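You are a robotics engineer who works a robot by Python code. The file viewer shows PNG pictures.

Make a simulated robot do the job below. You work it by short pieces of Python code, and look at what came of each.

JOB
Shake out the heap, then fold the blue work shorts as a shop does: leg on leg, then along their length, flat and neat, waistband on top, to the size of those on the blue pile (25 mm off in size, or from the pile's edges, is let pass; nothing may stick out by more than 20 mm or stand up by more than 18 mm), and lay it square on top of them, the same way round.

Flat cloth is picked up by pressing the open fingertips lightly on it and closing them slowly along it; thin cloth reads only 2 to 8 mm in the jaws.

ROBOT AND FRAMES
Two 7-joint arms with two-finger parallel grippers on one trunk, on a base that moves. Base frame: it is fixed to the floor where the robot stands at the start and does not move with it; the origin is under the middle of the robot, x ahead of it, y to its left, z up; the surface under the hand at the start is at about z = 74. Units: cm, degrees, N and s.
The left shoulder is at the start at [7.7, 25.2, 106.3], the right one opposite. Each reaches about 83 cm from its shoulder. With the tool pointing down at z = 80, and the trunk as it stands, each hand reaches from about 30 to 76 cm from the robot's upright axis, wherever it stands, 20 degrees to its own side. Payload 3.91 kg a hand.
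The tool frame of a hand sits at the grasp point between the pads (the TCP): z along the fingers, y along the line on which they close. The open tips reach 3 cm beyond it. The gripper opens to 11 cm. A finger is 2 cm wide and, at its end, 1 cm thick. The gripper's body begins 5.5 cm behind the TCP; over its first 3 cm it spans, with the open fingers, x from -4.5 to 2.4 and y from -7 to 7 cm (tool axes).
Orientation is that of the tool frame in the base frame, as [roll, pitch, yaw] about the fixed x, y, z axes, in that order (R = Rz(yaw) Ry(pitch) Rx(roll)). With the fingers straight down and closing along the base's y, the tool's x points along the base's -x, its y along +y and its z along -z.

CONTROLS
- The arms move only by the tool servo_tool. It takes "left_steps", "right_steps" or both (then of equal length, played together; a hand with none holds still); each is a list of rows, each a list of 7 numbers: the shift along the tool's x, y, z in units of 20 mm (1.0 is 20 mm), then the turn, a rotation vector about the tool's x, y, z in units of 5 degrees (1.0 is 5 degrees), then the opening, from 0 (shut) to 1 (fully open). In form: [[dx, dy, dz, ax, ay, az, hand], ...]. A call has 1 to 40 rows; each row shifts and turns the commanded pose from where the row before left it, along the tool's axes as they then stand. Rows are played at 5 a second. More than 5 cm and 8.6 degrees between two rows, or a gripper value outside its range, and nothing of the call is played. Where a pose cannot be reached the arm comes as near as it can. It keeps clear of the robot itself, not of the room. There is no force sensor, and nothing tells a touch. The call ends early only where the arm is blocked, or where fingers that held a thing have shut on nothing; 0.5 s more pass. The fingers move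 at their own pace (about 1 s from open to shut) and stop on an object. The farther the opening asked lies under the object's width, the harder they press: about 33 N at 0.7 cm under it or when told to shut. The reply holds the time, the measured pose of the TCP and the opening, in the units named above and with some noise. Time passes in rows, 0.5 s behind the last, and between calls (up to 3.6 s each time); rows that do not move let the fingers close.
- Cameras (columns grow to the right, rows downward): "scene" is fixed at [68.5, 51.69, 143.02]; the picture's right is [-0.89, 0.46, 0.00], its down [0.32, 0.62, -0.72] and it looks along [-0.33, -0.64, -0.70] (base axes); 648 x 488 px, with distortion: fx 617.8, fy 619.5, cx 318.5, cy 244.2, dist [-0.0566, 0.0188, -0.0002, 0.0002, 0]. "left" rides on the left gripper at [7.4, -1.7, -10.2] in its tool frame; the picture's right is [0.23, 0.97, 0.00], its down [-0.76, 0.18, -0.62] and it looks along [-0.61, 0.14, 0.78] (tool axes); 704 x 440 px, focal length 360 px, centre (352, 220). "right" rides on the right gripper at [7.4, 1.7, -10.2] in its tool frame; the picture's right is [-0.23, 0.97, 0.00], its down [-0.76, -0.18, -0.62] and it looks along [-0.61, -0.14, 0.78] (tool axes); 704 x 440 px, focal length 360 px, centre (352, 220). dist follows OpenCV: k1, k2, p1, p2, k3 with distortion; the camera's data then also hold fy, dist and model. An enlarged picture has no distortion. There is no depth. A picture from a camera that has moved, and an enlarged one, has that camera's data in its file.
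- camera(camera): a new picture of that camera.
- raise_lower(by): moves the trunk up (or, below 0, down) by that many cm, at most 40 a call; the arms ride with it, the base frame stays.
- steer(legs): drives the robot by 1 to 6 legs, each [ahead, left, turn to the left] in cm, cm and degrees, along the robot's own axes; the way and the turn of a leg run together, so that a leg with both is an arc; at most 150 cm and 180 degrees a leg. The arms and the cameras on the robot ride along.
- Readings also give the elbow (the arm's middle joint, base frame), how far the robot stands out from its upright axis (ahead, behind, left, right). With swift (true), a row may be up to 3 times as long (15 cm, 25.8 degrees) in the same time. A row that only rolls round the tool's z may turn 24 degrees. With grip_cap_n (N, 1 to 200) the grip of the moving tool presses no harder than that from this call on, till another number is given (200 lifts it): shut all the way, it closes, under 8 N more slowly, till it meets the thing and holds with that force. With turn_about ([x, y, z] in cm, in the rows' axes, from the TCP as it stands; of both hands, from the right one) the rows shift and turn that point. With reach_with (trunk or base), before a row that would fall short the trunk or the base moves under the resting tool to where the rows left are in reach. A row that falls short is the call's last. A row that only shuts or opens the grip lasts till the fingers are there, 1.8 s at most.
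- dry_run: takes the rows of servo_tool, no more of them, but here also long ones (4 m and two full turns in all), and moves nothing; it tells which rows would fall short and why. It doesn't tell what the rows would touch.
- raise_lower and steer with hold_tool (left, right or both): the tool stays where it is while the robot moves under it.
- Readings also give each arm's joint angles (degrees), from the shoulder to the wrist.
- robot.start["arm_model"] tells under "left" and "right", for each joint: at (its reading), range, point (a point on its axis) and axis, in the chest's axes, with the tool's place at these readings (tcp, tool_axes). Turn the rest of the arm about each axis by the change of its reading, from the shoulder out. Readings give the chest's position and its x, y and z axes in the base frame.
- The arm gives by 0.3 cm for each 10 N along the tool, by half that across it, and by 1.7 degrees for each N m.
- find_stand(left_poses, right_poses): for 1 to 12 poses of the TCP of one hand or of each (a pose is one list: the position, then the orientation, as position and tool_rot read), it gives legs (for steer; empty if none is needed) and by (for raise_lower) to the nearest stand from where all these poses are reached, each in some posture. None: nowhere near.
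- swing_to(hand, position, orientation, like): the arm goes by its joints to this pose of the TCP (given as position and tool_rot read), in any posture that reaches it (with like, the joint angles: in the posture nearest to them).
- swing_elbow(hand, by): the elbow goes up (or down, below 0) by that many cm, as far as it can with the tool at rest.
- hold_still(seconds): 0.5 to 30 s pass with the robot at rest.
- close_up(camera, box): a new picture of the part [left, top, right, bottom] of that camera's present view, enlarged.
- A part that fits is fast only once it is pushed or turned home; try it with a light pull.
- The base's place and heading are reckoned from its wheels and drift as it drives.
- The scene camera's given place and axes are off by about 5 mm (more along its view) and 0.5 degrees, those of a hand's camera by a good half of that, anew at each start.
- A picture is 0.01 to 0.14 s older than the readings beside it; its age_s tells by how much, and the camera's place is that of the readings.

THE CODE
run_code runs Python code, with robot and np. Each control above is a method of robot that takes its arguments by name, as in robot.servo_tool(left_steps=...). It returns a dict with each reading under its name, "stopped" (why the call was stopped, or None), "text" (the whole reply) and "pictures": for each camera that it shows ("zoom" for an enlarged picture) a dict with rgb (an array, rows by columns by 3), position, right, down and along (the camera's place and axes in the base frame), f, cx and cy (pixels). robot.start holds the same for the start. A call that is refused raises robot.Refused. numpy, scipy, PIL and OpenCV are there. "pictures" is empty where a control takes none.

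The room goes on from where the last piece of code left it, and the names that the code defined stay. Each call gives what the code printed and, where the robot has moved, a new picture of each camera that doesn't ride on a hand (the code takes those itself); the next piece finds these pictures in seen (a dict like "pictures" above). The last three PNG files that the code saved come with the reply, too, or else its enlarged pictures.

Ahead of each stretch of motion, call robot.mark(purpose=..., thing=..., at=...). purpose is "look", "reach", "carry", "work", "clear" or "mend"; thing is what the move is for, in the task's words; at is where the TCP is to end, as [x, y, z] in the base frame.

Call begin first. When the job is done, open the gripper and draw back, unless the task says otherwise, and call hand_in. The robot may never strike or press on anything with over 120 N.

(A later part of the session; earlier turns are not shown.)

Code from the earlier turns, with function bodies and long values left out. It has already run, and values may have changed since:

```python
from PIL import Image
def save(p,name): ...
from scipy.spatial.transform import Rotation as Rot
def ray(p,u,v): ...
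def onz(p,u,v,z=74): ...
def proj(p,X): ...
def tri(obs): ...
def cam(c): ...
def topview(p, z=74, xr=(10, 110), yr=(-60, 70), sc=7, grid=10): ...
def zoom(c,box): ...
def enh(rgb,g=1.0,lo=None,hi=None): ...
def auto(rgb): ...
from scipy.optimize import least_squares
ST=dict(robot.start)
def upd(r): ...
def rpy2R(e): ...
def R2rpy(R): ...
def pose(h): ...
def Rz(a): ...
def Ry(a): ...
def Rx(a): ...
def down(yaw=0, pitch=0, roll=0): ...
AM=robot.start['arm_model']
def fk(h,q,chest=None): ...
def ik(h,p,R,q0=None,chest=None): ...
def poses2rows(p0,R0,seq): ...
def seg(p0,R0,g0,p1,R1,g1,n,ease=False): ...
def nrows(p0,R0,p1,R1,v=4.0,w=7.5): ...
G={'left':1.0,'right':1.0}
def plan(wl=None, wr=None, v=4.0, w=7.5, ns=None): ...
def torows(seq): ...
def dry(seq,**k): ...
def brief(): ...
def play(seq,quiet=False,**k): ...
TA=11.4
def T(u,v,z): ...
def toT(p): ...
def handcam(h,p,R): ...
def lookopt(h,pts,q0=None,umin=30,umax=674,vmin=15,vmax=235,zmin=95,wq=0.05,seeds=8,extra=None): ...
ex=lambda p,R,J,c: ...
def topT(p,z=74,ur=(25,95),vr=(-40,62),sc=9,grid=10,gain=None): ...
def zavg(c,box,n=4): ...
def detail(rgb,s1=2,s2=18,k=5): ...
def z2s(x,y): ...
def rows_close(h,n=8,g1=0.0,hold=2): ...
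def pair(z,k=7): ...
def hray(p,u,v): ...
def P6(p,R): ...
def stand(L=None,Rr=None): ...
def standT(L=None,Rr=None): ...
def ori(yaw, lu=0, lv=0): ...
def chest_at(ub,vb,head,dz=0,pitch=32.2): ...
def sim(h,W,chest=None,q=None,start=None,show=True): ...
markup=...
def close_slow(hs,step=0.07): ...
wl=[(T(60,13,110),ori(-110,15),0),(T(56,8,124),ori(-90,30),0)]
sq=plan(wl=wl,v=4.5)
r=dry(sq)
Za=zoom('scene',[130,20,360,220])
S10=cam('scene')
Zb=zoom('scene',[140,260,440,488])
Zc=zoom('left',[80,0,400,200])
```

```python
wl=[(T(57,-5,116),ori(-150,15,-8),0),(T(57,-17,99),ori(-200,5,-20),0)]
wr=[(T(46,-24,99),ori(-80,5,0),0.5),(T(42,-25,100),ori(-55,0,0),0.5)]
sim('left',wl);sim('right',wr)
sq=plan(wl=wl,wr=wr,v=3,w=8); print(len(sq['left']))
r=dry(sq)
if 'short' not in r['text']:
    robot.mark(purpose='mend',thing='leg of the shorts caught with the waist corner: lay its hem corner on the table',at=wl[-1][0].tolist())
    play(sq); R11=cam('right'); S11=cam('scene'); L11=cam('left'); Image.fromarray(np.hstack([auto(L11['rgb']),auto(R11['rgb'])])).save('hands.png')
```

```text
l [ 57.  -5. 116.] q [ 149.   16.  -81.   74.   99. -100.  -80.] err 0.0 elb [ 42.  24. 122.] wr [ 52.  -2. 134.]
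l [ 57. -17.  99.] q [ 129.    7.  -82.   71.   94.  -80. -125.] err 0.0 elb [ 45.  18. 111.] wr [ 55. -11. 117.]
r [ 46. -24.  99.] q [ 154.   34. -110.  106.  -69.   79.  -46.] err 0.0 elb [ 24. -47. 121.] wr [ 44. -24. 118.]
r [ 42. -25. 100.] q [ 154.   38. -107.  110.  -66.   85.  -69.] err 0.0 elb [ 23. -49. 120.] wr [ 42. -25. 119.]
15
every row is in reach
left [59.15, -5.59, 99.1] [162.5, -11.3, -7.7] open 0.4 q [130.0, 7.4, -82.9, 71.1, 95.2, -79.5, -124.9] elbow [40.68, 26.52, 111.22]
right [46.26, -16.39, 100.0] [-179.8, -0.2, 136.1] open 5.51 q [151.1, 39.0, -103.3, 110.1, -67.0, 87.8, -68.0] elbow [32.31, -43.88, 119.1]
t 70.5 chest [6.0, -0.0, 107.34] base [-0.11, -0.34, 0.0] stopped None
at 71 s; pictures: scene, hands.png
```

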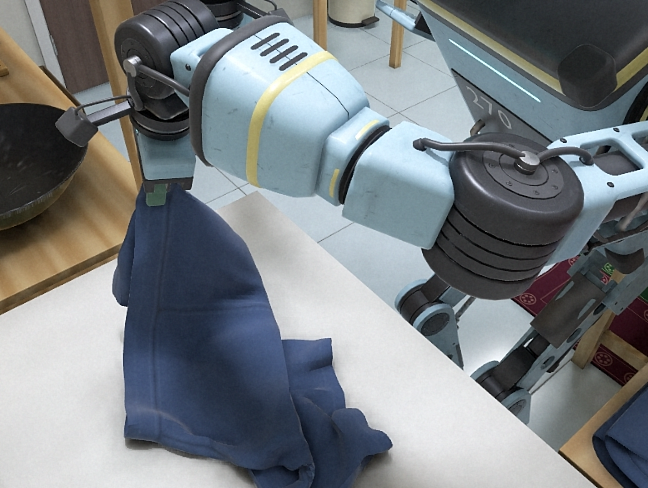

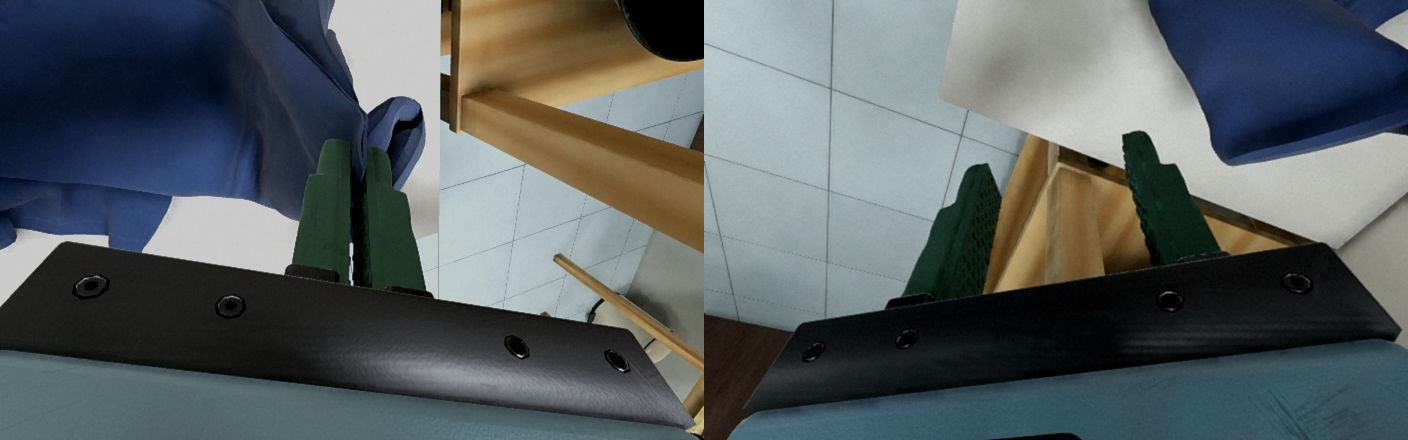

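```python
S11=cam('scene')
Za=zavg('scene',[100,330,310,488],3); Zb=zavg('scene',[240,320,420,488],3)
Image.fromarray(pair(Za)).save('z0.png'); Image.fromarray(pair(Zb)).save('z1.png')
Image.fromarray(topT(S11,z=74.5,ur=(38,82),vr=(-22,26),sc=16,grid=5,gain=1)).save('z2.png')
```

```text
at 72 s; pictures: z0.png, z1.png, z2.png
```

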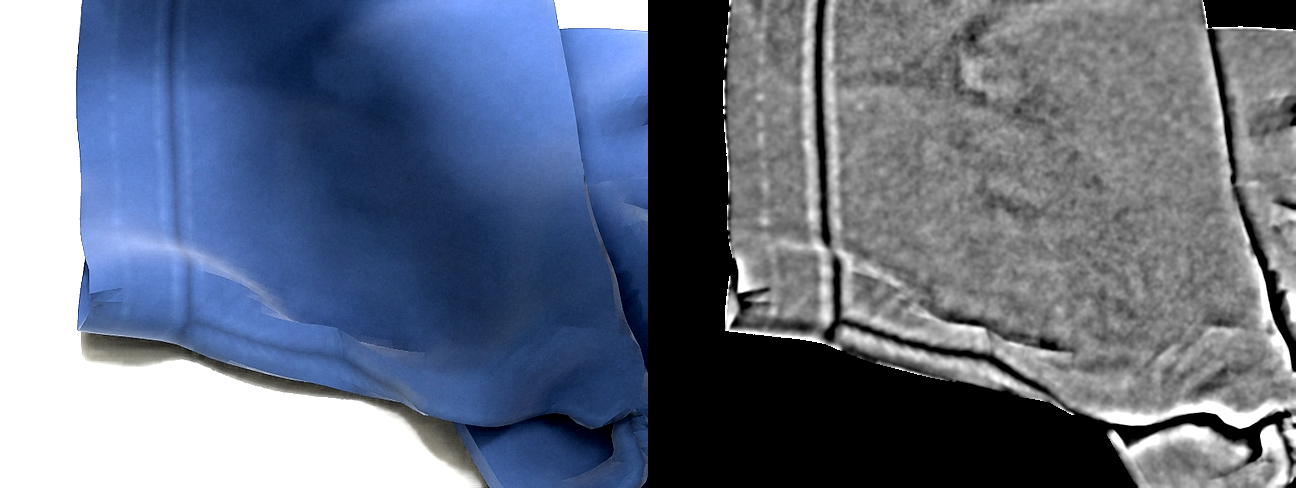

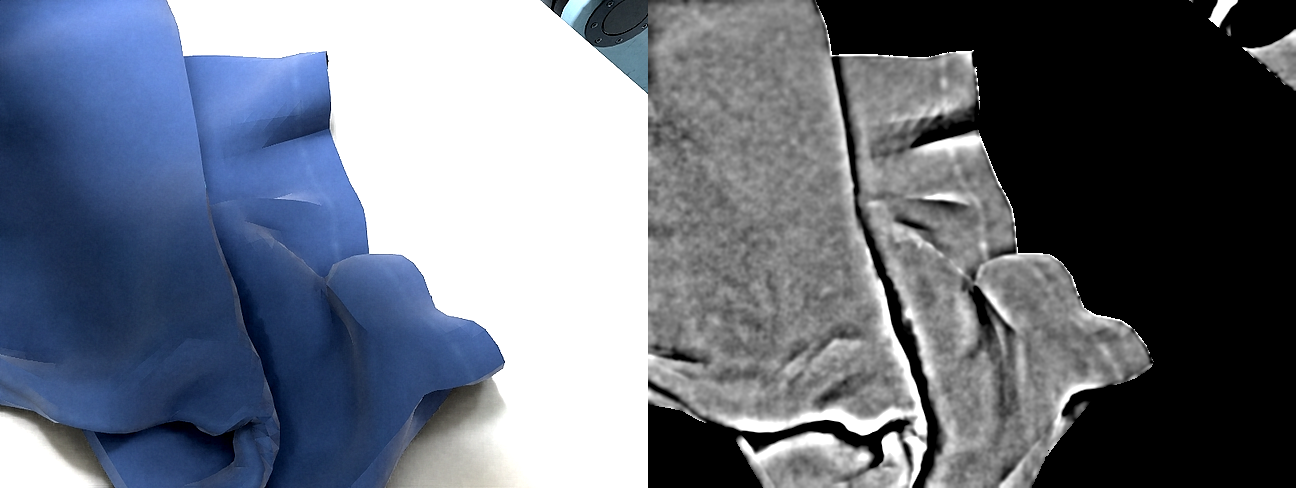

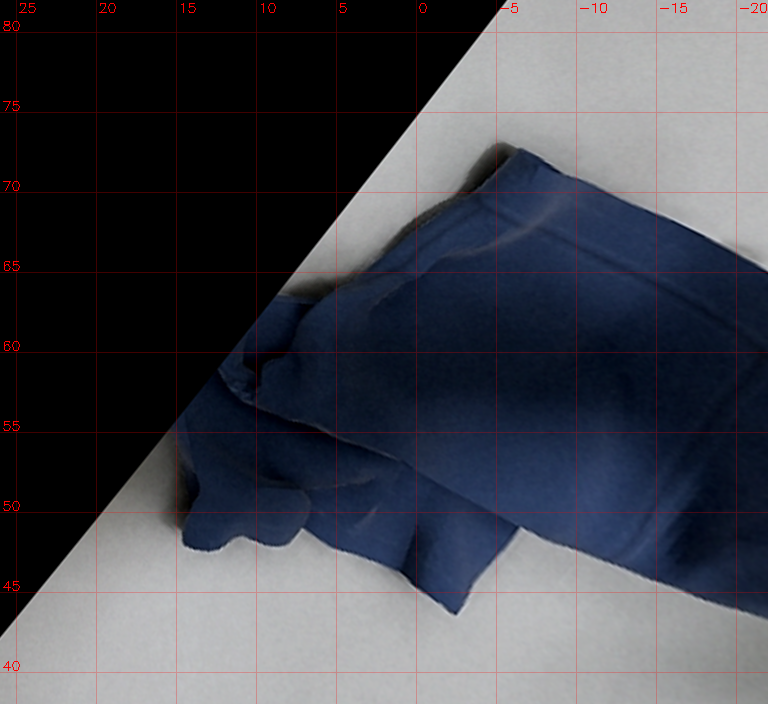

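```python
wl=[(T(54,-19,87),ori(-200,0,-22),0),(None,None,0.35),(T(54,-15,96),ori(-180,0,-15),0.5),(T(48,-2,99),ori(-100,0,0),0.5),(T(43,10,92),ori(-10,0,0),0.5)]
sim('left',[w for w in wl if w[0] is not None])
sq=plan(wl=wl[:2],v=3,ns=[0,2]); r=dry(sq)
if 'short' not in r['text']:
    robot.mark(purpose='mend',thing='shorts: set the wrongly gripped corner down',at=wl[0][0].tolist())
    play(sq)
    L12=cam('left')
    wr=[(T(43,-25,100),ori(-52),0.5),(T(48,-24,99),ori(-46,5),0.5),(T(58,-17,94),ori(-43,12,-5),0.5)]
    sim('right',wr)
    sq=plan(wl=wl[2:],wr=wr,v=4,w=8.4); print(len(sq['left'])); r=dry(sq)
    if 'short' not in r['text']:
        robot.mark(purpose='reach',thing='hem corner and waist corner of one side of the shorts',at=T(50,14,77).tolist())
        play(sq); R12=cam('right'); S12=cam('scene'); L12=cam('left'); Image.fromarray(np.hstack([auto(L12['rgb']),auto(R12['rgb'])])).save('hands.png')
```

```text
l [ 54. -19.  87.] q [ 119.    7.  -88.   75.   90.  -69. -121.] err 0.0 elb [ 45.  18. 104.] wr [ 54. -12. 105.]
l [ 54. -15.  96.] q [ 129.   10.  -85.   77.   98.  -82. -101.] err 0.0 elb [ 45.  19. 110.] wr [ 54. -10. 114.]
l [48. -2. 99.] q [140.  25. -92. 102. 107. -93. -12.] err 0.0 elb [ 44.  29. 116.] wr [ 48.  -2. 118.]
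l [43. 10. 92.] q [ 143.   47. -104.  128.  102.  -83.   80.] err 0.0 elb [ 40.  41. 114.] wr [ 43.  10. 111.]
every row is in reach
left [56.63, -7.86, 86.92] [159.3, -7.4, -7.2] open 3.8 q [118.3, 7.4, -87.4, 75.7, 89.8, -69.6, -121.1] elbow [41.01, 26.49, 104.2]
right [46.26, -16.39, 100.0] [-179.8, -0.2, 136.1] open 5.51 q [151.0, 39.0, -103.3, 110.1, -67.1, 87.8, -68.0] elbow [32.31, -43.88, 119.1]
t 73.7 chest [5.99, -0.0, 107.36] base [-0.11, -0.34, 0.0] stopped None
r [ 43. -25. 100.] q [ 150.   38. -103.  108.  -68.   88.  -72.] err 0.0 elb [ 24. -49. 119.] wr [ 43. -25. 119.]
r [ 48. -24.  99.] q [ 148.   33. -103.  101.  -73.   84.  -80.] err 0.0 elb [ 26. -47. 118.] wr [ 46. -24. 118.]
r [ 58. -17.  94.] q [ 141.   13. -107.   80.  -83.   78.  -83.] err 0.0 elb [ 33. -37. 116.] wr [ 54. -15. 113.]
24
every row is in reach
left [40.25, 18.4, 92.04] [-179.9, -0.1, -178.8] open 5.51 q [140.9, 47.6, -102.0, 127.8, 101.3, -83.9, 79.5] elbow [31.19, 47.82, 113.69]
right [60.19, -5.16, 93.97] [175.4, 12.2, 147.2] open 5.51 q [140.2, 13.4, -106.2, 79.7, -83.2, 78.7, -83.1] elbow [39.4, -30.11, 115.78]
t 79.2 chest [5.98, -0.0, 107.42] base [-0.1, -0.34, 0.0] stopped None
at 79 s; pictures: scene, hands.png
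```

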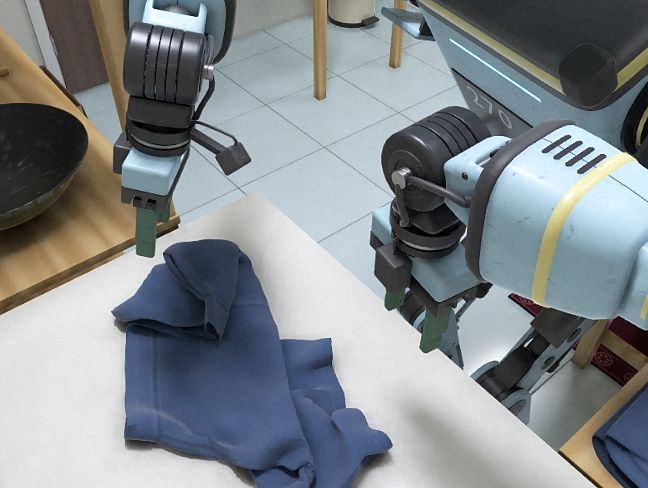

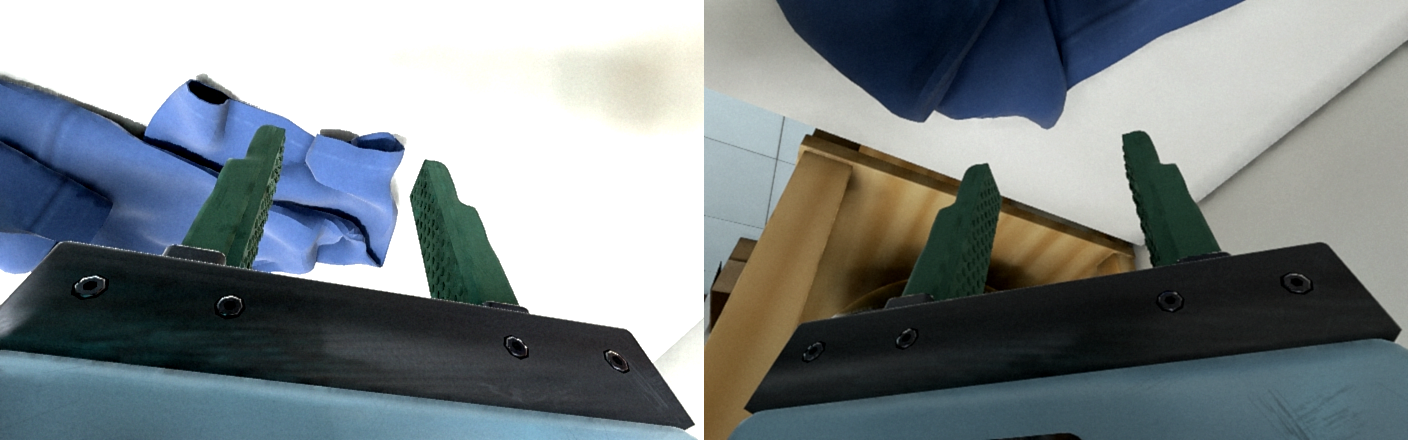

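```python
Zc=zavg('left',[270,100,430,220],3); Zb=zavg('scene',[320,395,420,480],3)
Image.fromarray(np.hstack([auto(Zc['rgb']),auto(Zb['rgb'])[:440]])).save('z0.png')
print('left elbow after', toT(Rz(8.4)@np.array(ST['left_elbow'])+[7.5,-1.2,0]),'right',toT(Rz(8.4)@np.array(ST['right_elbow'])+[7.5,-1.2,0]), toT(Rz(8.4)@np.array(ST['right_position'])+[7.5,-1.2,0]), toT(Rz(8.4)@np.array(ST['left_position'])+[7.5,-1.2,0]))
robot.mark(purpose='reach',thing='hem corner and waist corner of one side of the shorts',at=T(70,-6.5,77).tolist())
r=upd(robot.steer(legs=[[7.5,-1.8,8.4]])); print(r['text']); 
R13=cam('right'); S13=cam('scene'); L13=cam('left'); Image.fromarray(np.hstack([auto(L13['rgb']),auto(R13['rgb'])])).save('hands.png')
```

```text
left elbow after [ 40.76  43.46 113.69] right [ 44.89 -34.79 115.78] [ 66.95 -10.96  93.97] [48.27 13.61 92.04]
clock: 82.8
left_position: [43.05, 21.44, 92.05]
left_tool_rot: [180.0, -0.1, -173.2]
left_opening: 5.51
left_joint angles: [140.9, 47.5, -102.0, 127.7, 101.4, -84.0, 79.3]
left_elbow: [31.09, 49.8, 113.69]
right_position: [65.22, 0.0, 93.99]
right_tool_rot: [175.3, 12.2, 153.0]
right_opening: 5.51
right_joint angles: [140.2, 13.4, -106.1, 79.8, -83.3, 78.7, -83.1]
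right_elbow: [46.98, -26.89, 115.79]
trunk travel left (down, up): [-32.6, 18.8]
robot x, y, heading: [4.89, -0.91, 5.8]
stands out: [64.0, 31.0, 55.0, 37.0]
chest position: [10.76, -0.27, 107.39]
chest axes: [[0.8422, 0.0846, -0.5324], [-0.1, 0.995, 0.0], [0.5297, 0.0532, 0.8465]]
stopped in leg 1: the robot was blocked (the scanner: something stands in an arm's way); the commanded pose is now the measured one
at 83 s; pictures: scene, z0.png, hands.png
```

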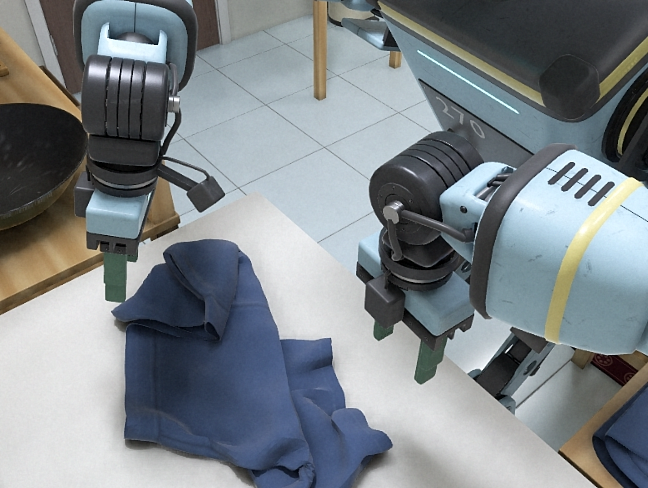

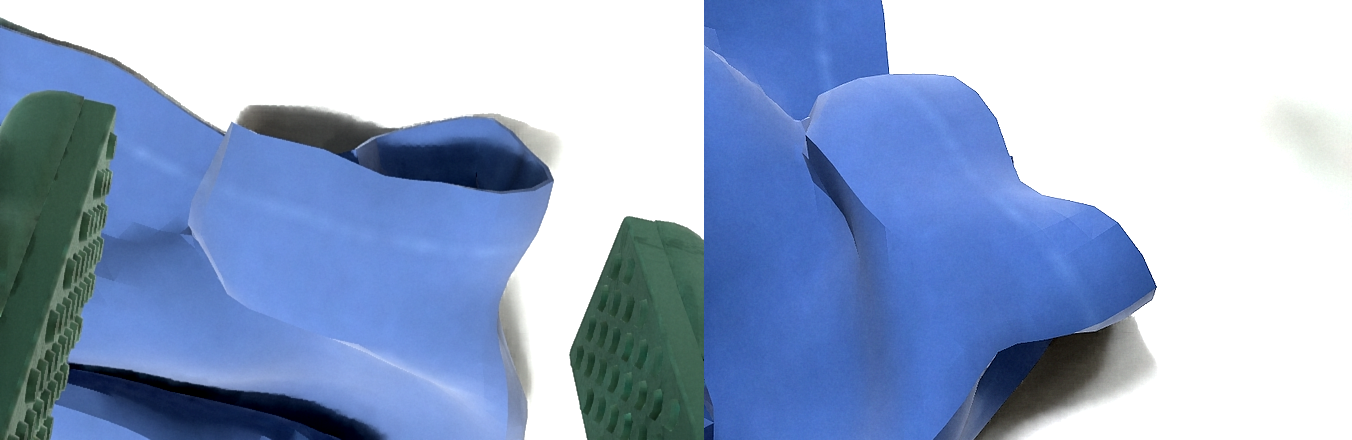

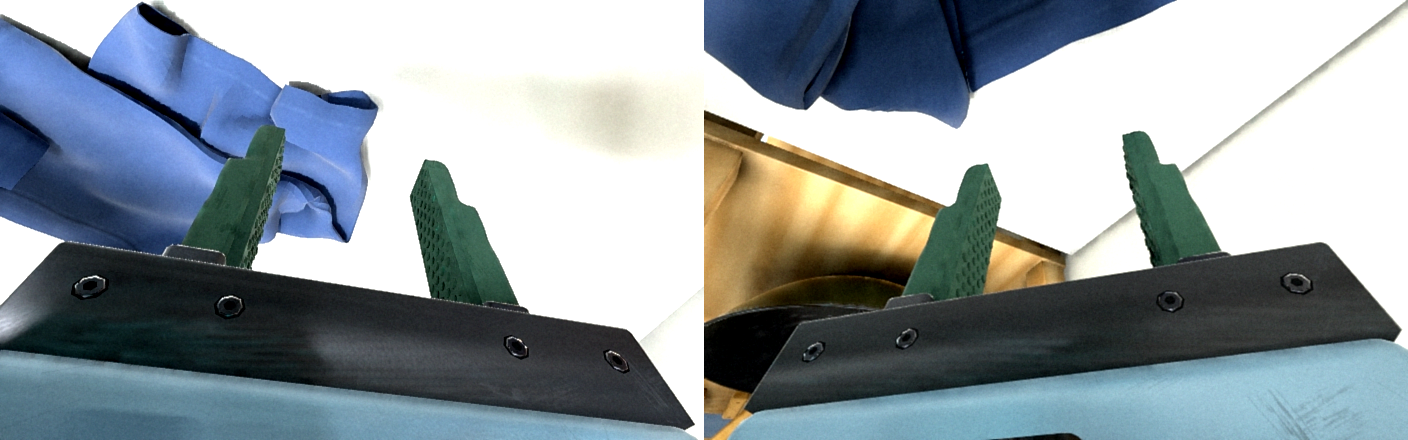

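```python
im=[markup(p,[T(u,v,z) for u,v in((47.5,-36.5),(51.5,-36.5),(47.5,-40.5)) for z in (75.3,90,105,118)],None,g=False) for p in (R11,L11)]
Image.fromarray(np.hstack(im)).save('z0.png')
markup(S13,[T(u,v,z) for u,v in((47.5,-36.5),(51.5,-36.5),(47.5,-40.5)) for z in (75.3,90,105,118)],'z1.png',g=False)
print(toT(ST['right_elbow']), toT([*ST['robot x, y, heading'][:2],0]))
```

```text
[ 40.74 -35.65 115.79] [ 4.61 -1.86  0.  ]
at 83 s; pictures: z0.png, z1.png
```

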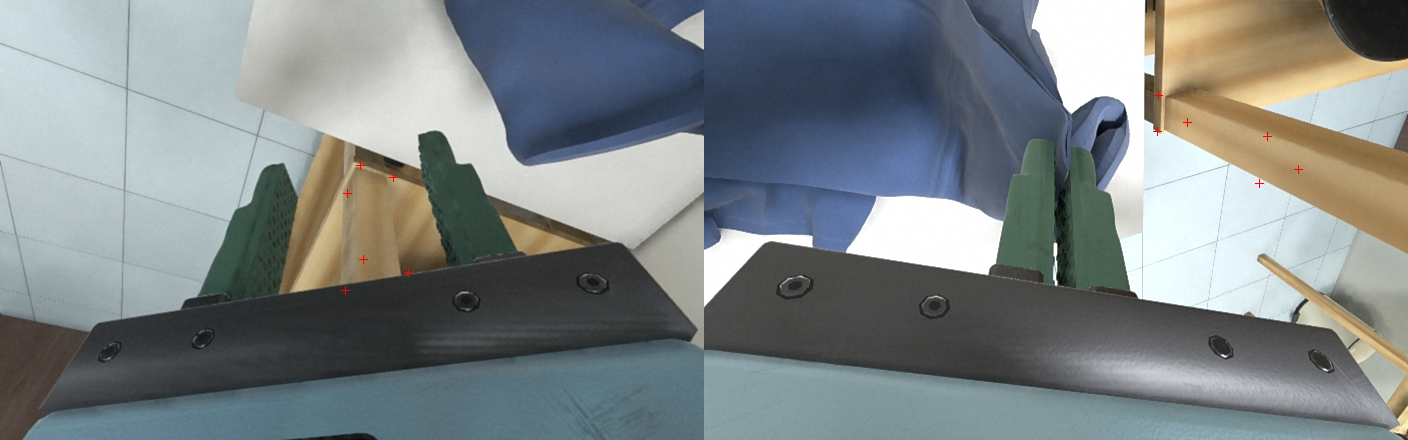

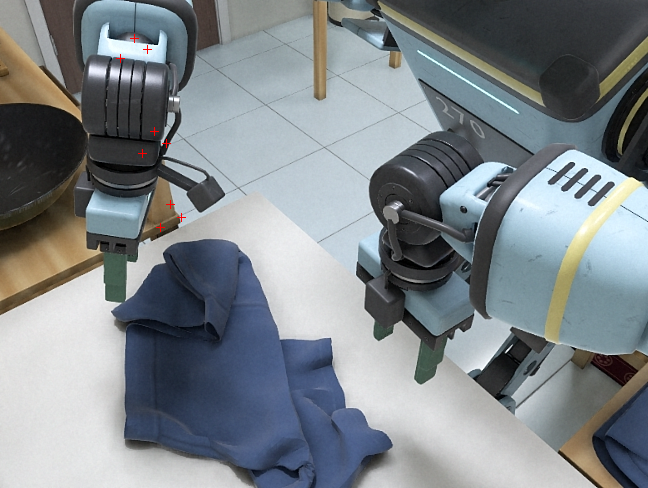

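```python
BOX={'shelf':((47.5,200),(-200,-36.5),(0,200)),'lwall':((-200,200),(60.2,200),(0,300)),'fwall':((89.5,200),(-200,200),(0,300)),'table':((33.4,88),(-35.4,57.7),(0,74)),'stand':((-3,33.3),(26.7,59.5),(0,76.8))}
def dbox(P,b):
    lo=np.array([x[0] for x in b]);hi=np.array([x[1] for x in b])
    return np.linalg.norm(np.maximum(0,np.maximum(lo-P,P-hi)),axis=-1)
def spheres(h,p,R,J):
    s=1 if h=='left' else -1
    S=[(J[1]+(J[3]-J[1])*t,5.5) for t in (0.3,0.6)]+[(J[3],6.5)]+[(J[3]+(J[5]-J[3])*t,r) for t,r in((0.25,5),(0.5,7),(0.7,7))]+[(J[5],6)]
    S+=[(p+R@np.array([x,y,z]),1.2) for x in(-3.3,1.2) for y in (-5.8,0,5.8) for z in(-6.7,-10)]+[(p+R@np.array([8,-1.7*s,-11]),2.8),(p+R@np.array([0,0,-13]),4.5)]
    return np.array([a for a,b in S]),np.array([b for a,b in S])
def clear(seq,chest=None,q0=None,show=True):
    q={h:np.array(q0[h] if q0 else ST[h+'_joint angles'],float) for h in('left','right')}
    n=len(next(iter(seq.values()))); out={}; cur={}
    for h in q:
        p,R,J=fk(h,q[h],chest); cur[h]=spheres(h,p,R,J)
    for i in range(n):
        for h in seq:
            p,R,_=seq[h][i]; q[h],e,J=ik(h,p,R,q[h],chest); cur[h]=spheres(h,p,R,J)
            P=toT(cur[h][0])
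            out[h[0]+':-err']=min(out.get(h[0]+':-err',(9,0)),(round(-e,1),i))
            for k,b in BOX.items():
                d=float((dbox(P,b)-cur[h][1]).min()); out[h[0]+':'+k]=min(out.get(h[0]+':'+k,(99,0)),(round(d,1),i))
        D=np.linalg.norm(cur['left'][0][:,None]-cur['right'][0][None],axis=-1)-cur['left'][1][:,None]-cur['right'][1][None]
        out['arms']=min(out.get('arms',(99,0)),(round(float(D.min()),1),i))
    if show: print('rows',n,{k:(float(v[0]),v[1]) for k,v in out.items() if (v[0]<6 and 'err' not in k) or v[0]<-0.2},{h[0]:q[h].round().tolist() for h in seq})
    return out,q
def go(seq,mark=None,minc=0.8,quiet=False,**k):
    o,_=clear(seq)
    bad=[kk for kk,v in o.items() if 'err' not in kk and v[0]<minc]
    r=robot.dry_run(**torows(seq))
    if bad or 'short' in r['text']:
        print('NOT RUN',bad,r['text']); return False
    if mark: robot.mark(purpose=mark[0],thing=mark[1],at=[float(x) for x in mark[2]])
    r=play(seq,quiet=quiet,**k); return not r['stopped']
for n,obs in dict(H1=[(Zc,553,180),(Zb,1156-704,287)],H1b=[(L13,377,105),(Zb,452,287)],seam=[(Zc,500,295),(Zb,295,350)],lobe=[(Zc,232,123),(Zb,250,76)],W1=[(S13,124,437),(R13,478,0)]).items():
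    X,e=tri(obs); print(n,toT(X),np.round(e,2))
print(toT(onz(S13,124,437,75.5)),toT(onz(R13,267,92,75)),toT(onz(S13,126,323,75)), toT(tri([(R13,257,127),(S13,111,313)])[0]),tri([(R13,257,127),(S13,111,313)])[1])
```

```text
H1 [48.72 14.87 76.04] [0.26 0.26]
H1b [48.55 14.87 75.75] [0.15 0.15]
seam [51.99 13.94 75.79] [0.08 0.08]
lobe [48.23  7.9  74.9 ] [0.41 0.41]
W1 [72.74 -5.64 75.62] [0.14 0.14]
[72.82 -5.84 75.5 ] [ 64.41 -20.51  75.  ] [ 64.68 -22.01  75.  ] [ 65.5  -24.12  75.4 ] [0.4199484020686869, 0.4199484020686718]
at 83 s; pictures: none, as the robot has not moved
```

```python
def oy(yaw,pitch=0,roll=0): return down(TA+yaw,pitch,roll)
gL=T(50.3,13.9,77.3); RL=oy(-8); gR=T(70.5,-5.45,77.45); RR=oy(-30,22)
wl=[(T(48,13,88),RL,0.45),(gL+[0,0,6],RL,0.42)]
wr=[(T(65,-5,90),oy(-34,18),0.46),(gR+[0,0,6],RR,0.44)]
if go(plan(wl=wl,wr=wr,v=3.5),('reach','hem corner and waist corner of one side of the shorts',gL),minc=0.2):
    R14=cam('right'); L14=cam('left')
    def tips(p,R,op): return [p+R@np.array([x,y*op/2,3]) for x in(-1,1) for y in(-1,1)]
    Image.fromarray(np.hstack([markup(L14,tips(gL,RL,4.6)+[T(48.6,14.9,75.9)],None),markup(R14,tips(gR,RR,4.8)+[T(72.75,-5.7,75.6)],None)])).save('hands.png')
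```

```text
rows 6 {'r:shelf': (0.6, 0), 'arms': (3.6, 2)} {'l': [131.0, 47.0, -108.0, 121.0, 89.0, -77.0, 70.0], 'r': [127.0, -9.0, -114.0, 49.0, -92.0, 72.0, -94.0]}
left [46.59, 23.55, 83.33] [-179.9, -0.3, -176.5] open 4.52 q [131.3, 47.3, -108.3, 120.6, 89.8, -77.0, 70.1] elbow [32.11, 49.78, 109.3]
right [70.19, 8.59, 83.42] [-179.8, 21.7, 161.4] open 4.72 q [126.9, -9.2, -112.9, 49.2, -93.0, 72.8, -94.4] elbow [46.42, -13.89, 107.79]
t 84.7 chest [10.77, -0.27, 107.36] base [4.89, -0.91, 5.8] stopped None
at 85 s; pictures: scene, hands.png
```

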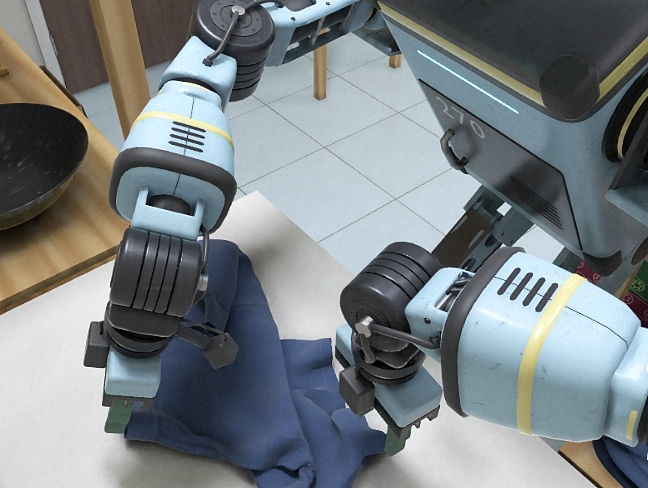

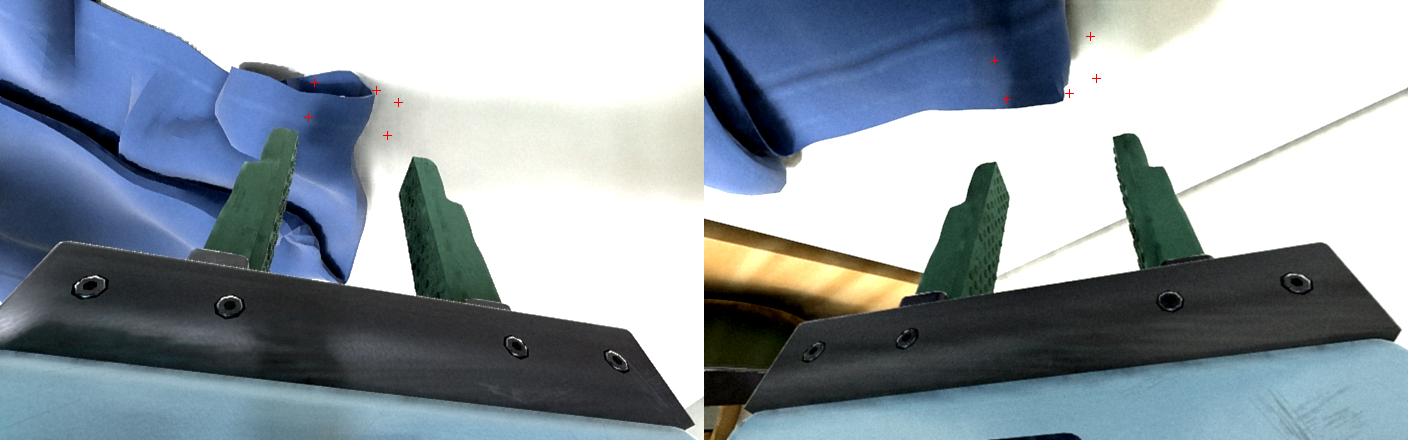

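```python
gL=T(50.7,13.8,77.3); gR=T(69.35,-5.0,77.45)
def close_slow(hs,step=0.06):
    hs=[hs] if isinstance(hs,str) else hs
    for it in range(4):
        g0={h:min(G[h],ST[h+'_opening']/11.0) for h in hs}
        n=max(2,int(np.ceil(max(g0.values())/step)))
        k={h+'_steps':[[0.002*(-1)**i,0,0,0,0,0,float(g0[h]*(1-(i+1)/n))] for i in range(n)]+[[0,0,0,0,0,0,0.0]] for h in hs}
        r=upd(robot.servo_tool(**k))
        print([ST[h+'_opening'] for h in hs],r['stopped'],ST['clock'])
        if not r['stopped']: break
    for h in hs: G[h]=0.0
if go(plan(wl=[(gL+[0,0,1.5],RL,0.42),(gL,RL,0.42)],wr=[(gR+[0,0,1.5],RR,0.44),(gR,RR,0.44)],ns=[2,2])):
    print(toT(ST['left_position']),toT(ST['right_position']))
    a=np.hstack([auto(cam('left')['rgb']),auto(cam('right')['rgb'])])
    close_slow(['left','right'])
    b=np.hstack([auto(cam('left')['rgb']),auto(cam('right')['rgb'])])
    Image.fromarray(np.vstack([a,b])).save('hands.png')
```

```text
rows 4 {'arms': (4.9, 1)} {'l': [125.0, 45.0, -112.0, 118.0, 82.0, -72.0, 71.0], 'r': [122.0, -10.0, -116.0, 50.0, -96.0, 68.0, -90.0]}
left [46.95, 23.52, 77.3] [-180.0, 0.5, -177.0] open 4.52 q [124.2, 45.7, -110.9, 117.9, 81.4, -72.0, 70.7] elbow [32.92, 49.3, 106.1]
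right [68.94, 8.82, 77.4] [179.7, 22.3, 161.3] open 4.72 q [121.6, -9.8, -116.0, 50.4, -97.0, 68.1, -89.7] elbow [46.31, -13.6, 104.7]
t 86.1 chest [10.76, -0.27, 107.36] base [4.89, -0.91, 5.8] stopped None
[50.67 13.78 77.3 ] [69.32 -4.98 77.4 ]
[0.26, 0.33] None 89.8
at 90 s; pictures: scene, hands.png
```

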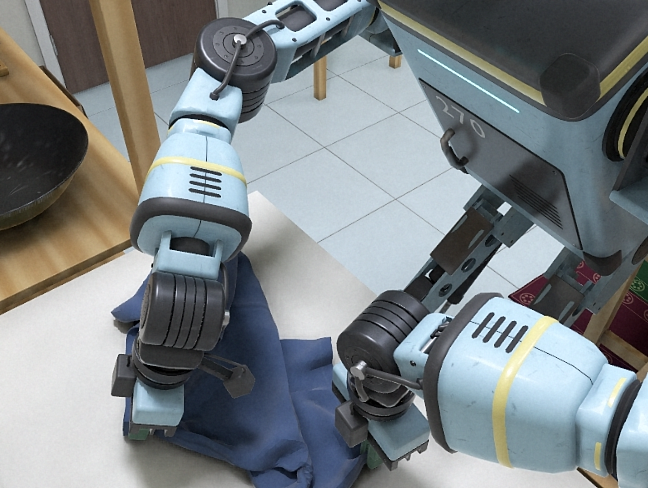

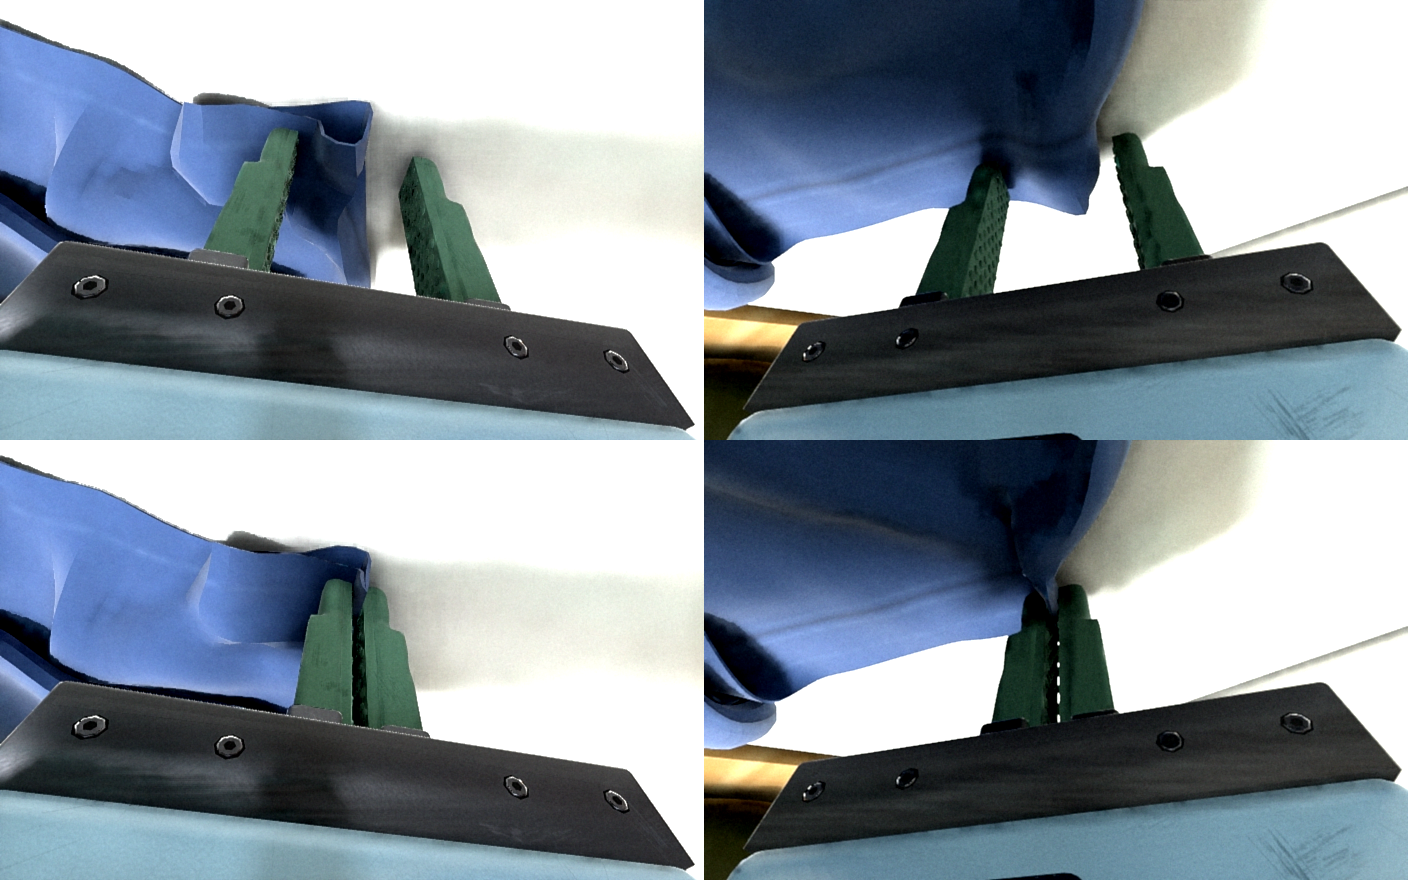

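```python
def both(W,vl,vr,yl=-90,yr=-90):
    # W: list of (uL,zL,leanL,uR,zR,leanR)
    return [(T(a,vl,b),ori(yl,c),0) for a,b,c,d,e,f in W],[(T(d,vr,e),ori(yr,f),0) for a,b,c,d,e,f in W]
for vl,vr in ((28,-12),(24,-16)):
    wl0=[(T(52,16,88),ori(-20,5),0)]; wr0=[(T(66,-7,88),ori(-45,18,-8),0)]
    W=[(60,112,35,60,108,35),(62,136,65,62,128,60),(76,134,75,72,126,70),(56,118,45,54,112,45),(38,100,15,44,94,25),(55,103,15,52,95,20),(72,79,20,62,79,15)]
    wl,wr=both(W,vl,vr)
    sim('left',wl0+wl); sim('right',wr0+wr)
    clear(plan(wl=wl0+wl,wr=wr0+wr,v=5,w=15))
```

```text
l [52. 16. 88.] q [ 136.   52. -106.  122.   90.  -80.   55.] err 0.0 elb [ 39.  45. 111.] wr [ 50.  16. 107.]
l [ 60.  28. 112.] q [158.  66. -95. 112.  87. -88. -39.] err 0.0 elb [ 31.  50. 116.] wr [ 49.  28. 128.]
l [ 62.  28. 136.] q [168.  54. -81.  93.  75. -87. -49.] err 0.0 elb [ 32.  46. 123.] wr [ 45.  28. 144.]
l [ 76.  28. 134.] q [157.  47. -85.  76.  62. -63. -52.] err 0.0 elb [ 37.  42. 121.] wr [ 58.  28. 139.]
l [ 56.  28. 118.] q [161.  68. -85. 119.  85. -93. -36.] err 0.0 elb [ 29.  51. 116.] wr [ 43.  28. 131.]
l [ 38.  28. 100.] q [ 163.   85.  -98.  142.  108. -101.  -26.] err 3.4 elb [ 23.  55. 110.] wr [ 37.  29. 120.]
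l [ 55.  28. 103.] q [ 155.   68. -102.  117.   97.  -93.  -37.] err 0.0 elb [ 31.  51. 114.] wr [ 50.  28. 121.]
l [72. 28. 79.] q [ 125.   49. -112.   83.   80.  -56.  -46.] err 0.0 elb [ 41.  44. 107.] wr [65. 28. 97.]
r [66. -7. 88.] q [ 134.    1. -110.   71.  -92.   75.  -69.] err 0.0 elb [ 43. -29. 112.] wr [ 60.  -4. 106.]
r [ 60. -12. 108.] q [154.  22. -99. 100. -94.  77. -16.] err 0.0 elb [ 36. -40. 123.] wr [ 49. -12. 124.]
r [ 62. -12. 128.] q [ 167.   20.  -94.   89. -102.   76.  -23.] err 0.0 elb [ 32. -38. 129.] wr [ 46. -12. 138.]
r [ 72. -12. 126.] q [ 160.   15.  -99.   77. -117.   63.  -22.] err 0.0 elb [ 35. -36. 126.] wr [ 54. -12. 133.]
r [ 54. -12. 112.] q [162.  26. -98. 115. -98.  79.  -4.] err 0.0 elb [ 33. -42. 126.] wr [ 41. -12. 125.]
r [ 44. -12.  94.] q [ 150.   24. -105.  133.  -99.   76.   14.] err 0.0 elb [ 37. -42. 120.] wr [ 36. -12. 111.]
r [ 52. -12.  95.] q [ 146.   24. -105.  115.  -92.   75.   -5.] err 0.0 elb [ 38. -41. 119.] wr [ 46. -12. 113.]
r [ 62. -12.  79.] q [ 127.   15. -113.   87.  -99.   63.  -20.] err 0.0 elb [ 42. -37. 108.] wr [ 57. -12.  97.]
rows 39 {'l:-err': (-3.4, 28), 'l:lwall': (-1.0, 28), 'r:shelf': (-0.8, 38), 'arms': (5.2, 0)} {'l': [126.0, 49.0, -113.0, 83.0, 81.0, -55.0, -45.0], 'r': [127.0, 15.0, -113.0, 87.0, -99.0, 63.0, -20.0]}
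l [52. 16. 88.] q [ 136.   52. -106.  122.   90.  -80.   55.] err 0.0 elb [ 39.  45. 111.] wr [ 50.  16. 107.]
l [ 60.  24. 112.] q [158.  60. -95. 113.  87. -88. -33.] err 0.0 elb [ 33.  48. 117.] wr [ 49.  24. 128.]
l [ 62.  24. 136.] q [168.  50. -82.  94.  74. -88. -44.] err 0.0 elb [ 33.  44. 124.] wr [ 45.  24. 144.]
l [ 76.  24. 134.] q [157.  43. -86.  77.  60. -65. -47.] err 0.0 elb [ 38.  41. 122.] wr [ 58.  24. 139.]
l [ 56.  24. 118.] q [161.  63. -86. 120.  85. -94. -29.] err 0.0 elb [ 31.  49. 118.] wr [ 43.  24. 131.]
l [ 38.  24. 100.] q [161.  74. -98. 142. 110. -97. -16.] err 4.0 elb [ 27.  53. 114.] wr [ 37.  24. 120.]
l [ 55.  24. 103.] q [ 154.   62. -101.  117.   98.  -91.  -30.] err 0.0 elb [ 33.  49. 116.] wr [ 50.  24. 121.]
l [72. 24. 79.] q [ 125.   45. -111.   84.   78.  -57.  -40.] err 0.0 elb [ 42.  42. 107.] wr [65. 24. 97.]
r [66. -7. 88.] q [ 134.    1. -110.   71.  -92.   75.  -69.] err 0.0 elb [ 43. -29. 112.] wr [ 60.  -4. 106.]
r [ 60. -16. 108.] q [ 154.   28. -100.  103.  -94.   77.  -19.] err 0.0 elb [ 35. -43. 122.] wr [ 49. -16. 124.]
r [ 62. -16. 128.] q [ 167.   26.  -94.   92. -102.   75.  -25.] err 0.0 elb [ 31. -41. 128.] wr [ 46. -16. 138.]
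r [ 72. -16. 126.] q [ 159.   20.  -99.   80. -117.   62.  -24.] err 0.0 elb [ 35. -39. 125.] wr [ 54. -16. 133.]
r [ 54. -16. 112.] q [162.  33. -98. 118. -98.  78.  -8.] err 0.0 elb [ 31. -45. 125.] wr [ 41. -16. 125.]
r [ 44. -16.  94.] q [ 150.   33. -106.  137. -100.   76.   10.] err 0.0 elb [ 35. -46. 119.] wr [ 36. -16. 111.]
r [ 52. -16.  95.] q [ 147.   31. -106.  118.  -93.   74.   -8.] err 0.0 elb [ 36. -45. 118.] wr [ 46. -16. 113.]
r [ 62. -16.  79.] q [ 127.   20. -113.   90.  -99.   62.  -22.] err 0.0 elb [ 41. -40. 108.] wr [ 57. -16.  97.]
rows 39 {'l:-err': (-4.0, 28), 'l:lwall': (1.0, 28), 'r:shelf': (-1.2, 38), 'arms': (5.2, 0)} {'l': [126.0, 45.0, -113.0, 84.0, 79.0, -56.0, -40.0], 'r': [127.0, 20.0, -113.0, 90.0, -99.0, 62.0, -22.0]}
at 90 s; pictures: none, as the robot has not moved
```

```python
def ike(h,p,R,q0,ez,chest=None):
    rg=np.array(AM[h]['range'])
    def f(q):
        a,b,J=fk(h,q,chest)
        return np.r_[a-p,Rot.from_matrix(b@R.T).as_rotvec()*30,(q-q0)*0.0005,(J[3][2]-ez)*0.1]
    s=least_squares(f,np.clip(q0,rg[:,0]+2.1,rg[:,1]-2.1),bounds=(rg[:,0]+2,rg[:,1]-2)); return s.x
def seqfrom(start,W,v=5,w=15):
    out=[];p0,R0=start
    for p,R,*_ in W:
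        out+=seg(p0,R0,0,p,R,0,nrows(p0,R0,p,R,v,w));p0,R0=p,R
    return out
vl,vr=26,-14
W=[(60,112,40,60,108,40),(62,136,65,62,128,60),(76,134,75,72,126,70),(58,118,50,56,112,50),(42,100,25,46,94,30),(56,102,30,54,93,30),(72,79,20,62,79,15)]
wl,wr=both(W,vl,vr)
for dl,dr in ((0,15),(15,20),(15,28)):
    q={}
    for h,w,w0,d in(('left',wl,wl0,dl),('right',wr,wr0,dr)):
        qq=sim(h,w0+w[:1],show=False); ez=fk(h,qq)[2][3][2]-d
        q[h]=ike(h,w[0][0],w[0][1],qq,ez)
        if (h=='right') or d==15 and dr==20: sim(h,w,q=q[h],start=w[0][:2])
    clear({'left':seqfrom(wl[0][:2],wl[1:]),'right':seqfrom(wr[0][:2],wr[1:])},q0=q)
```

```text
r [ 60. -14. 108.] q [ 121.   20.  -60.  106. -124.  107.  -26.] err 0.0 elb [ 41. -40. 107.] wr [ 48. -14. 123.]
r [ 62. -14. 128.] q [ 140.   16.  -56.   90. -129.  102.  -36.] err 0.0 elb [ 40. -37. 118.] wr [ 46. -14. 138.]
r [ 72. -14. 126.] q [ 135.   13.  -61.   79. -142.   82.  -40.] err 0.0 elb [ 41. -36. 115.] wr [ 54. -14. 132.]
r [ 56. -14. 112.] q [ 125.   23.  -59.  116. -126.  109.  -19.] err 0.0 elb [ 40. -41. 110.] wr [ 41. -14. 124.]
r [ 46. -14.  94.] q [ 107.   26.  -67.  135. -121.  113.   -2.] err 0.0 elb [ 39. -43. 100.] wr [ 37. -14. 110.]
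r [ 54. -14.  93.] q [ 108.   26.  -69.  119. -125.  104.  -14.] err 0.0 elb [ 39. -43. 100.] wr [ 44. -14. 109.]
r [ 62. -14.  79.] q [ 100.   19.  -74.   88. -124.   89.  -32.] err 0.0 elb [ 39. -39.  95.] wr [ 57. -14.  97.]
Traceback (most recent call last):
  File "code50", line 22, in <module>
    clear({'left':seqfrom(wl[0][:2],wl[1:]),'right':seqfrom(wr[0][:2],wr[1:])},q0=q)
    ~~~~~^^^^^^^^^^^^^^^^^^^^^^^^^^^^^^^^^^^^^^^^^^^^^^^^^^^^^^^^^^^^^^^^^^^^^^^^^^^
  File "code46", line 18, in clear
    p,R,_=seq[h][i]; q[h],e,J=ik(h,p,R,q[h],chest); cur[h]=spheres(h,p,R,J)
          ~~~~~~^^^
IndexError: list index out of range
at 90 s; pictures: none, as the robot has not moved
```

```python
wl=[(T(52,15,86),ori(-18,4),0),(T(58,22,110),ori(-70,30),0),(T(62,25,137),ori(-90,62),0)]
wr=[(T(68,-5,85),ori(-42,19,-9),0),(T(62,-10,106),ori(-80,38,-3),0),(T(62,-13,131),ori(-90,58),0)]
ok=go(plan(wl=wl,wr=wr,v=4),('work','shake out the shorts',wl[-1][0]))
if ok:
    L15=cam('left'); R15=cam('right'); Image.fromarray(np.hstack([auto(L15['rgb']),auto(R15['rgb'])])).save('hands.png')
```

```text
rows 18 {'r:shelf': (1.1, 6), 'arms': (4.9, 0)} {'l': [168.0, 48.0, -80.0, 89.0, 76.0, -91.0, -47.0], 'r': [168.0, 19.0, -91.0, 82.0, -98.0, 79.0, -29.0]}
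left [55.99, 36.75, 136.97] [117.9, -0.2, 101.7] open 0.26 q [159.4, 46.4, -67.1, 88.8, 68.8, -97.3, -49.3] elbow [26.79, 49.01, 122.5]
right [63.39, -0.38, 130.99] [122.0, 0.3, 101.4] open 0.3 q [156.8, 17.3, -74.5, 82.1, -110.9, 90.5, -32.4] elbow [41.91, -29.69, 125.71]
t 94.0 chest [10.83, -0.26, 107.51] base [4.9, -0.91, 5.8] stopped None
at 94 s; pictures: scene, hands.png
```

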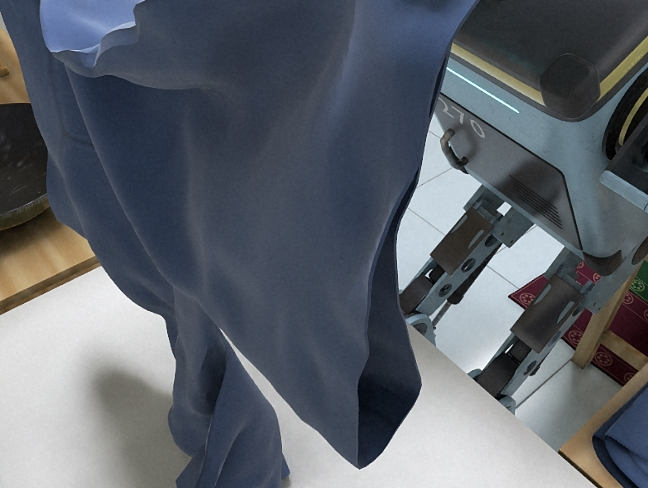

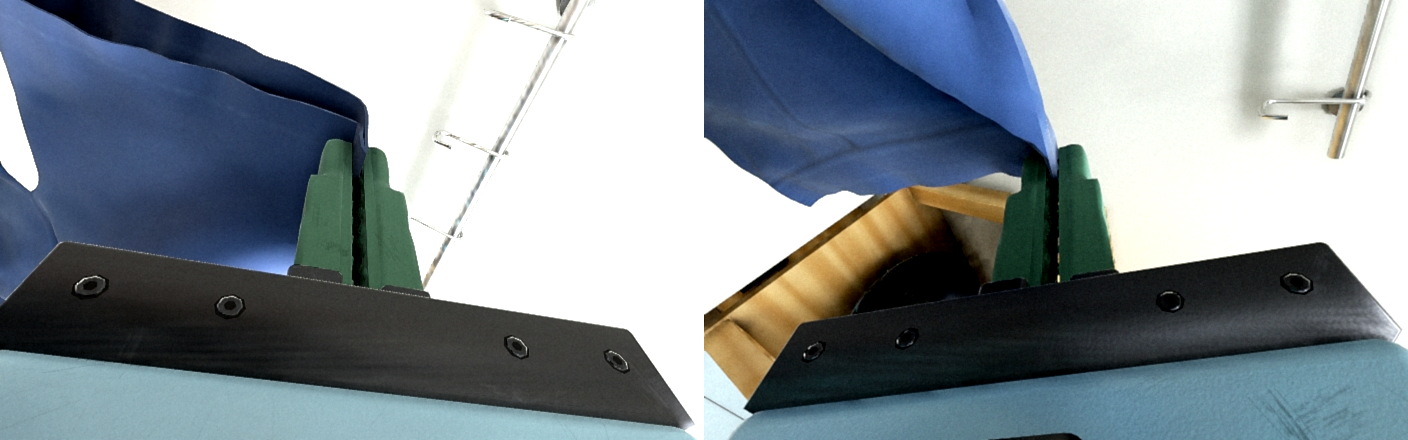

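```python
S15=cam('scene'); L15=cam('left'); R15=cam('right')
def onu(p,a,b,u):
    o,d=ray(p,a,b); o=toT(o); d=toT(d); return o+d*(u-o[0])/d[0]
for uu in (84,87,90):
    print(uu,[onu(L15,*k,uu).round(1).tolist() for k in ((570,36),(500,153),(456,235))],[onu(R15,*k,uu).round(1).tolist() for k in ((655,95),(630,157))],'hook',onu(R15,562,105,uu).round(1),onu(L15,438,138,uu).round(1))
print('wall mount',onu(R15,640,102,90.5))
Za=zoom('scene',[0,0,330,250]); Zb=zoom('scene',[130,270,420,488])
Image.fromarray(pair(Za)).save('z0.png'); Image.fromarray(pair(Zb)).save('z1.png'); Image.fromarray(np.hstack([auto(L15['rgb']),auto(R15['rgb'])])).save('hands.png')
X,e=tri([(S15,222,330),(L15,36,190)]); print('crotch',toT(X),e)
```

```text
84 [[84.0, 30.5, 141.5], [84.0, 21.0, 141.2], [84.0, 11.5, 141.2]] [[84.0, -18.2, 140.4], [84.0, -23.0, 140.0]] hook [ 84. -19. 135.] [ 84.   20.1 135.8]
87 [[87.0, 30.3, 141.7], [87.0, 19.9, 141.2], [87.0, 9.6, 141.3]] [[87.0, -19.5, 140.6], [87.0, -24.8, 140.2]] hook [ 87.  -20.3 134.7] [ 87.   18.9 135.3]
90 [[90.0, 30.1, 141.8], [90.0, 18.9, 141.3], [90.0, 7.6, 141.4]] [[90.0, -20.8, 140.8], [90.0, -26.5, 140.4]] hook [ 90.  -21.7 134.4] [ 90.   17.8 134.9]
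wall mount [ 90.5  -21.59 140.04]
crotch [ 65.03   9.25 106.41] [0.9205395954498942, 0.9205395954498945]
at 98 s; pictures: z0.png, z1.png, hands.png
```

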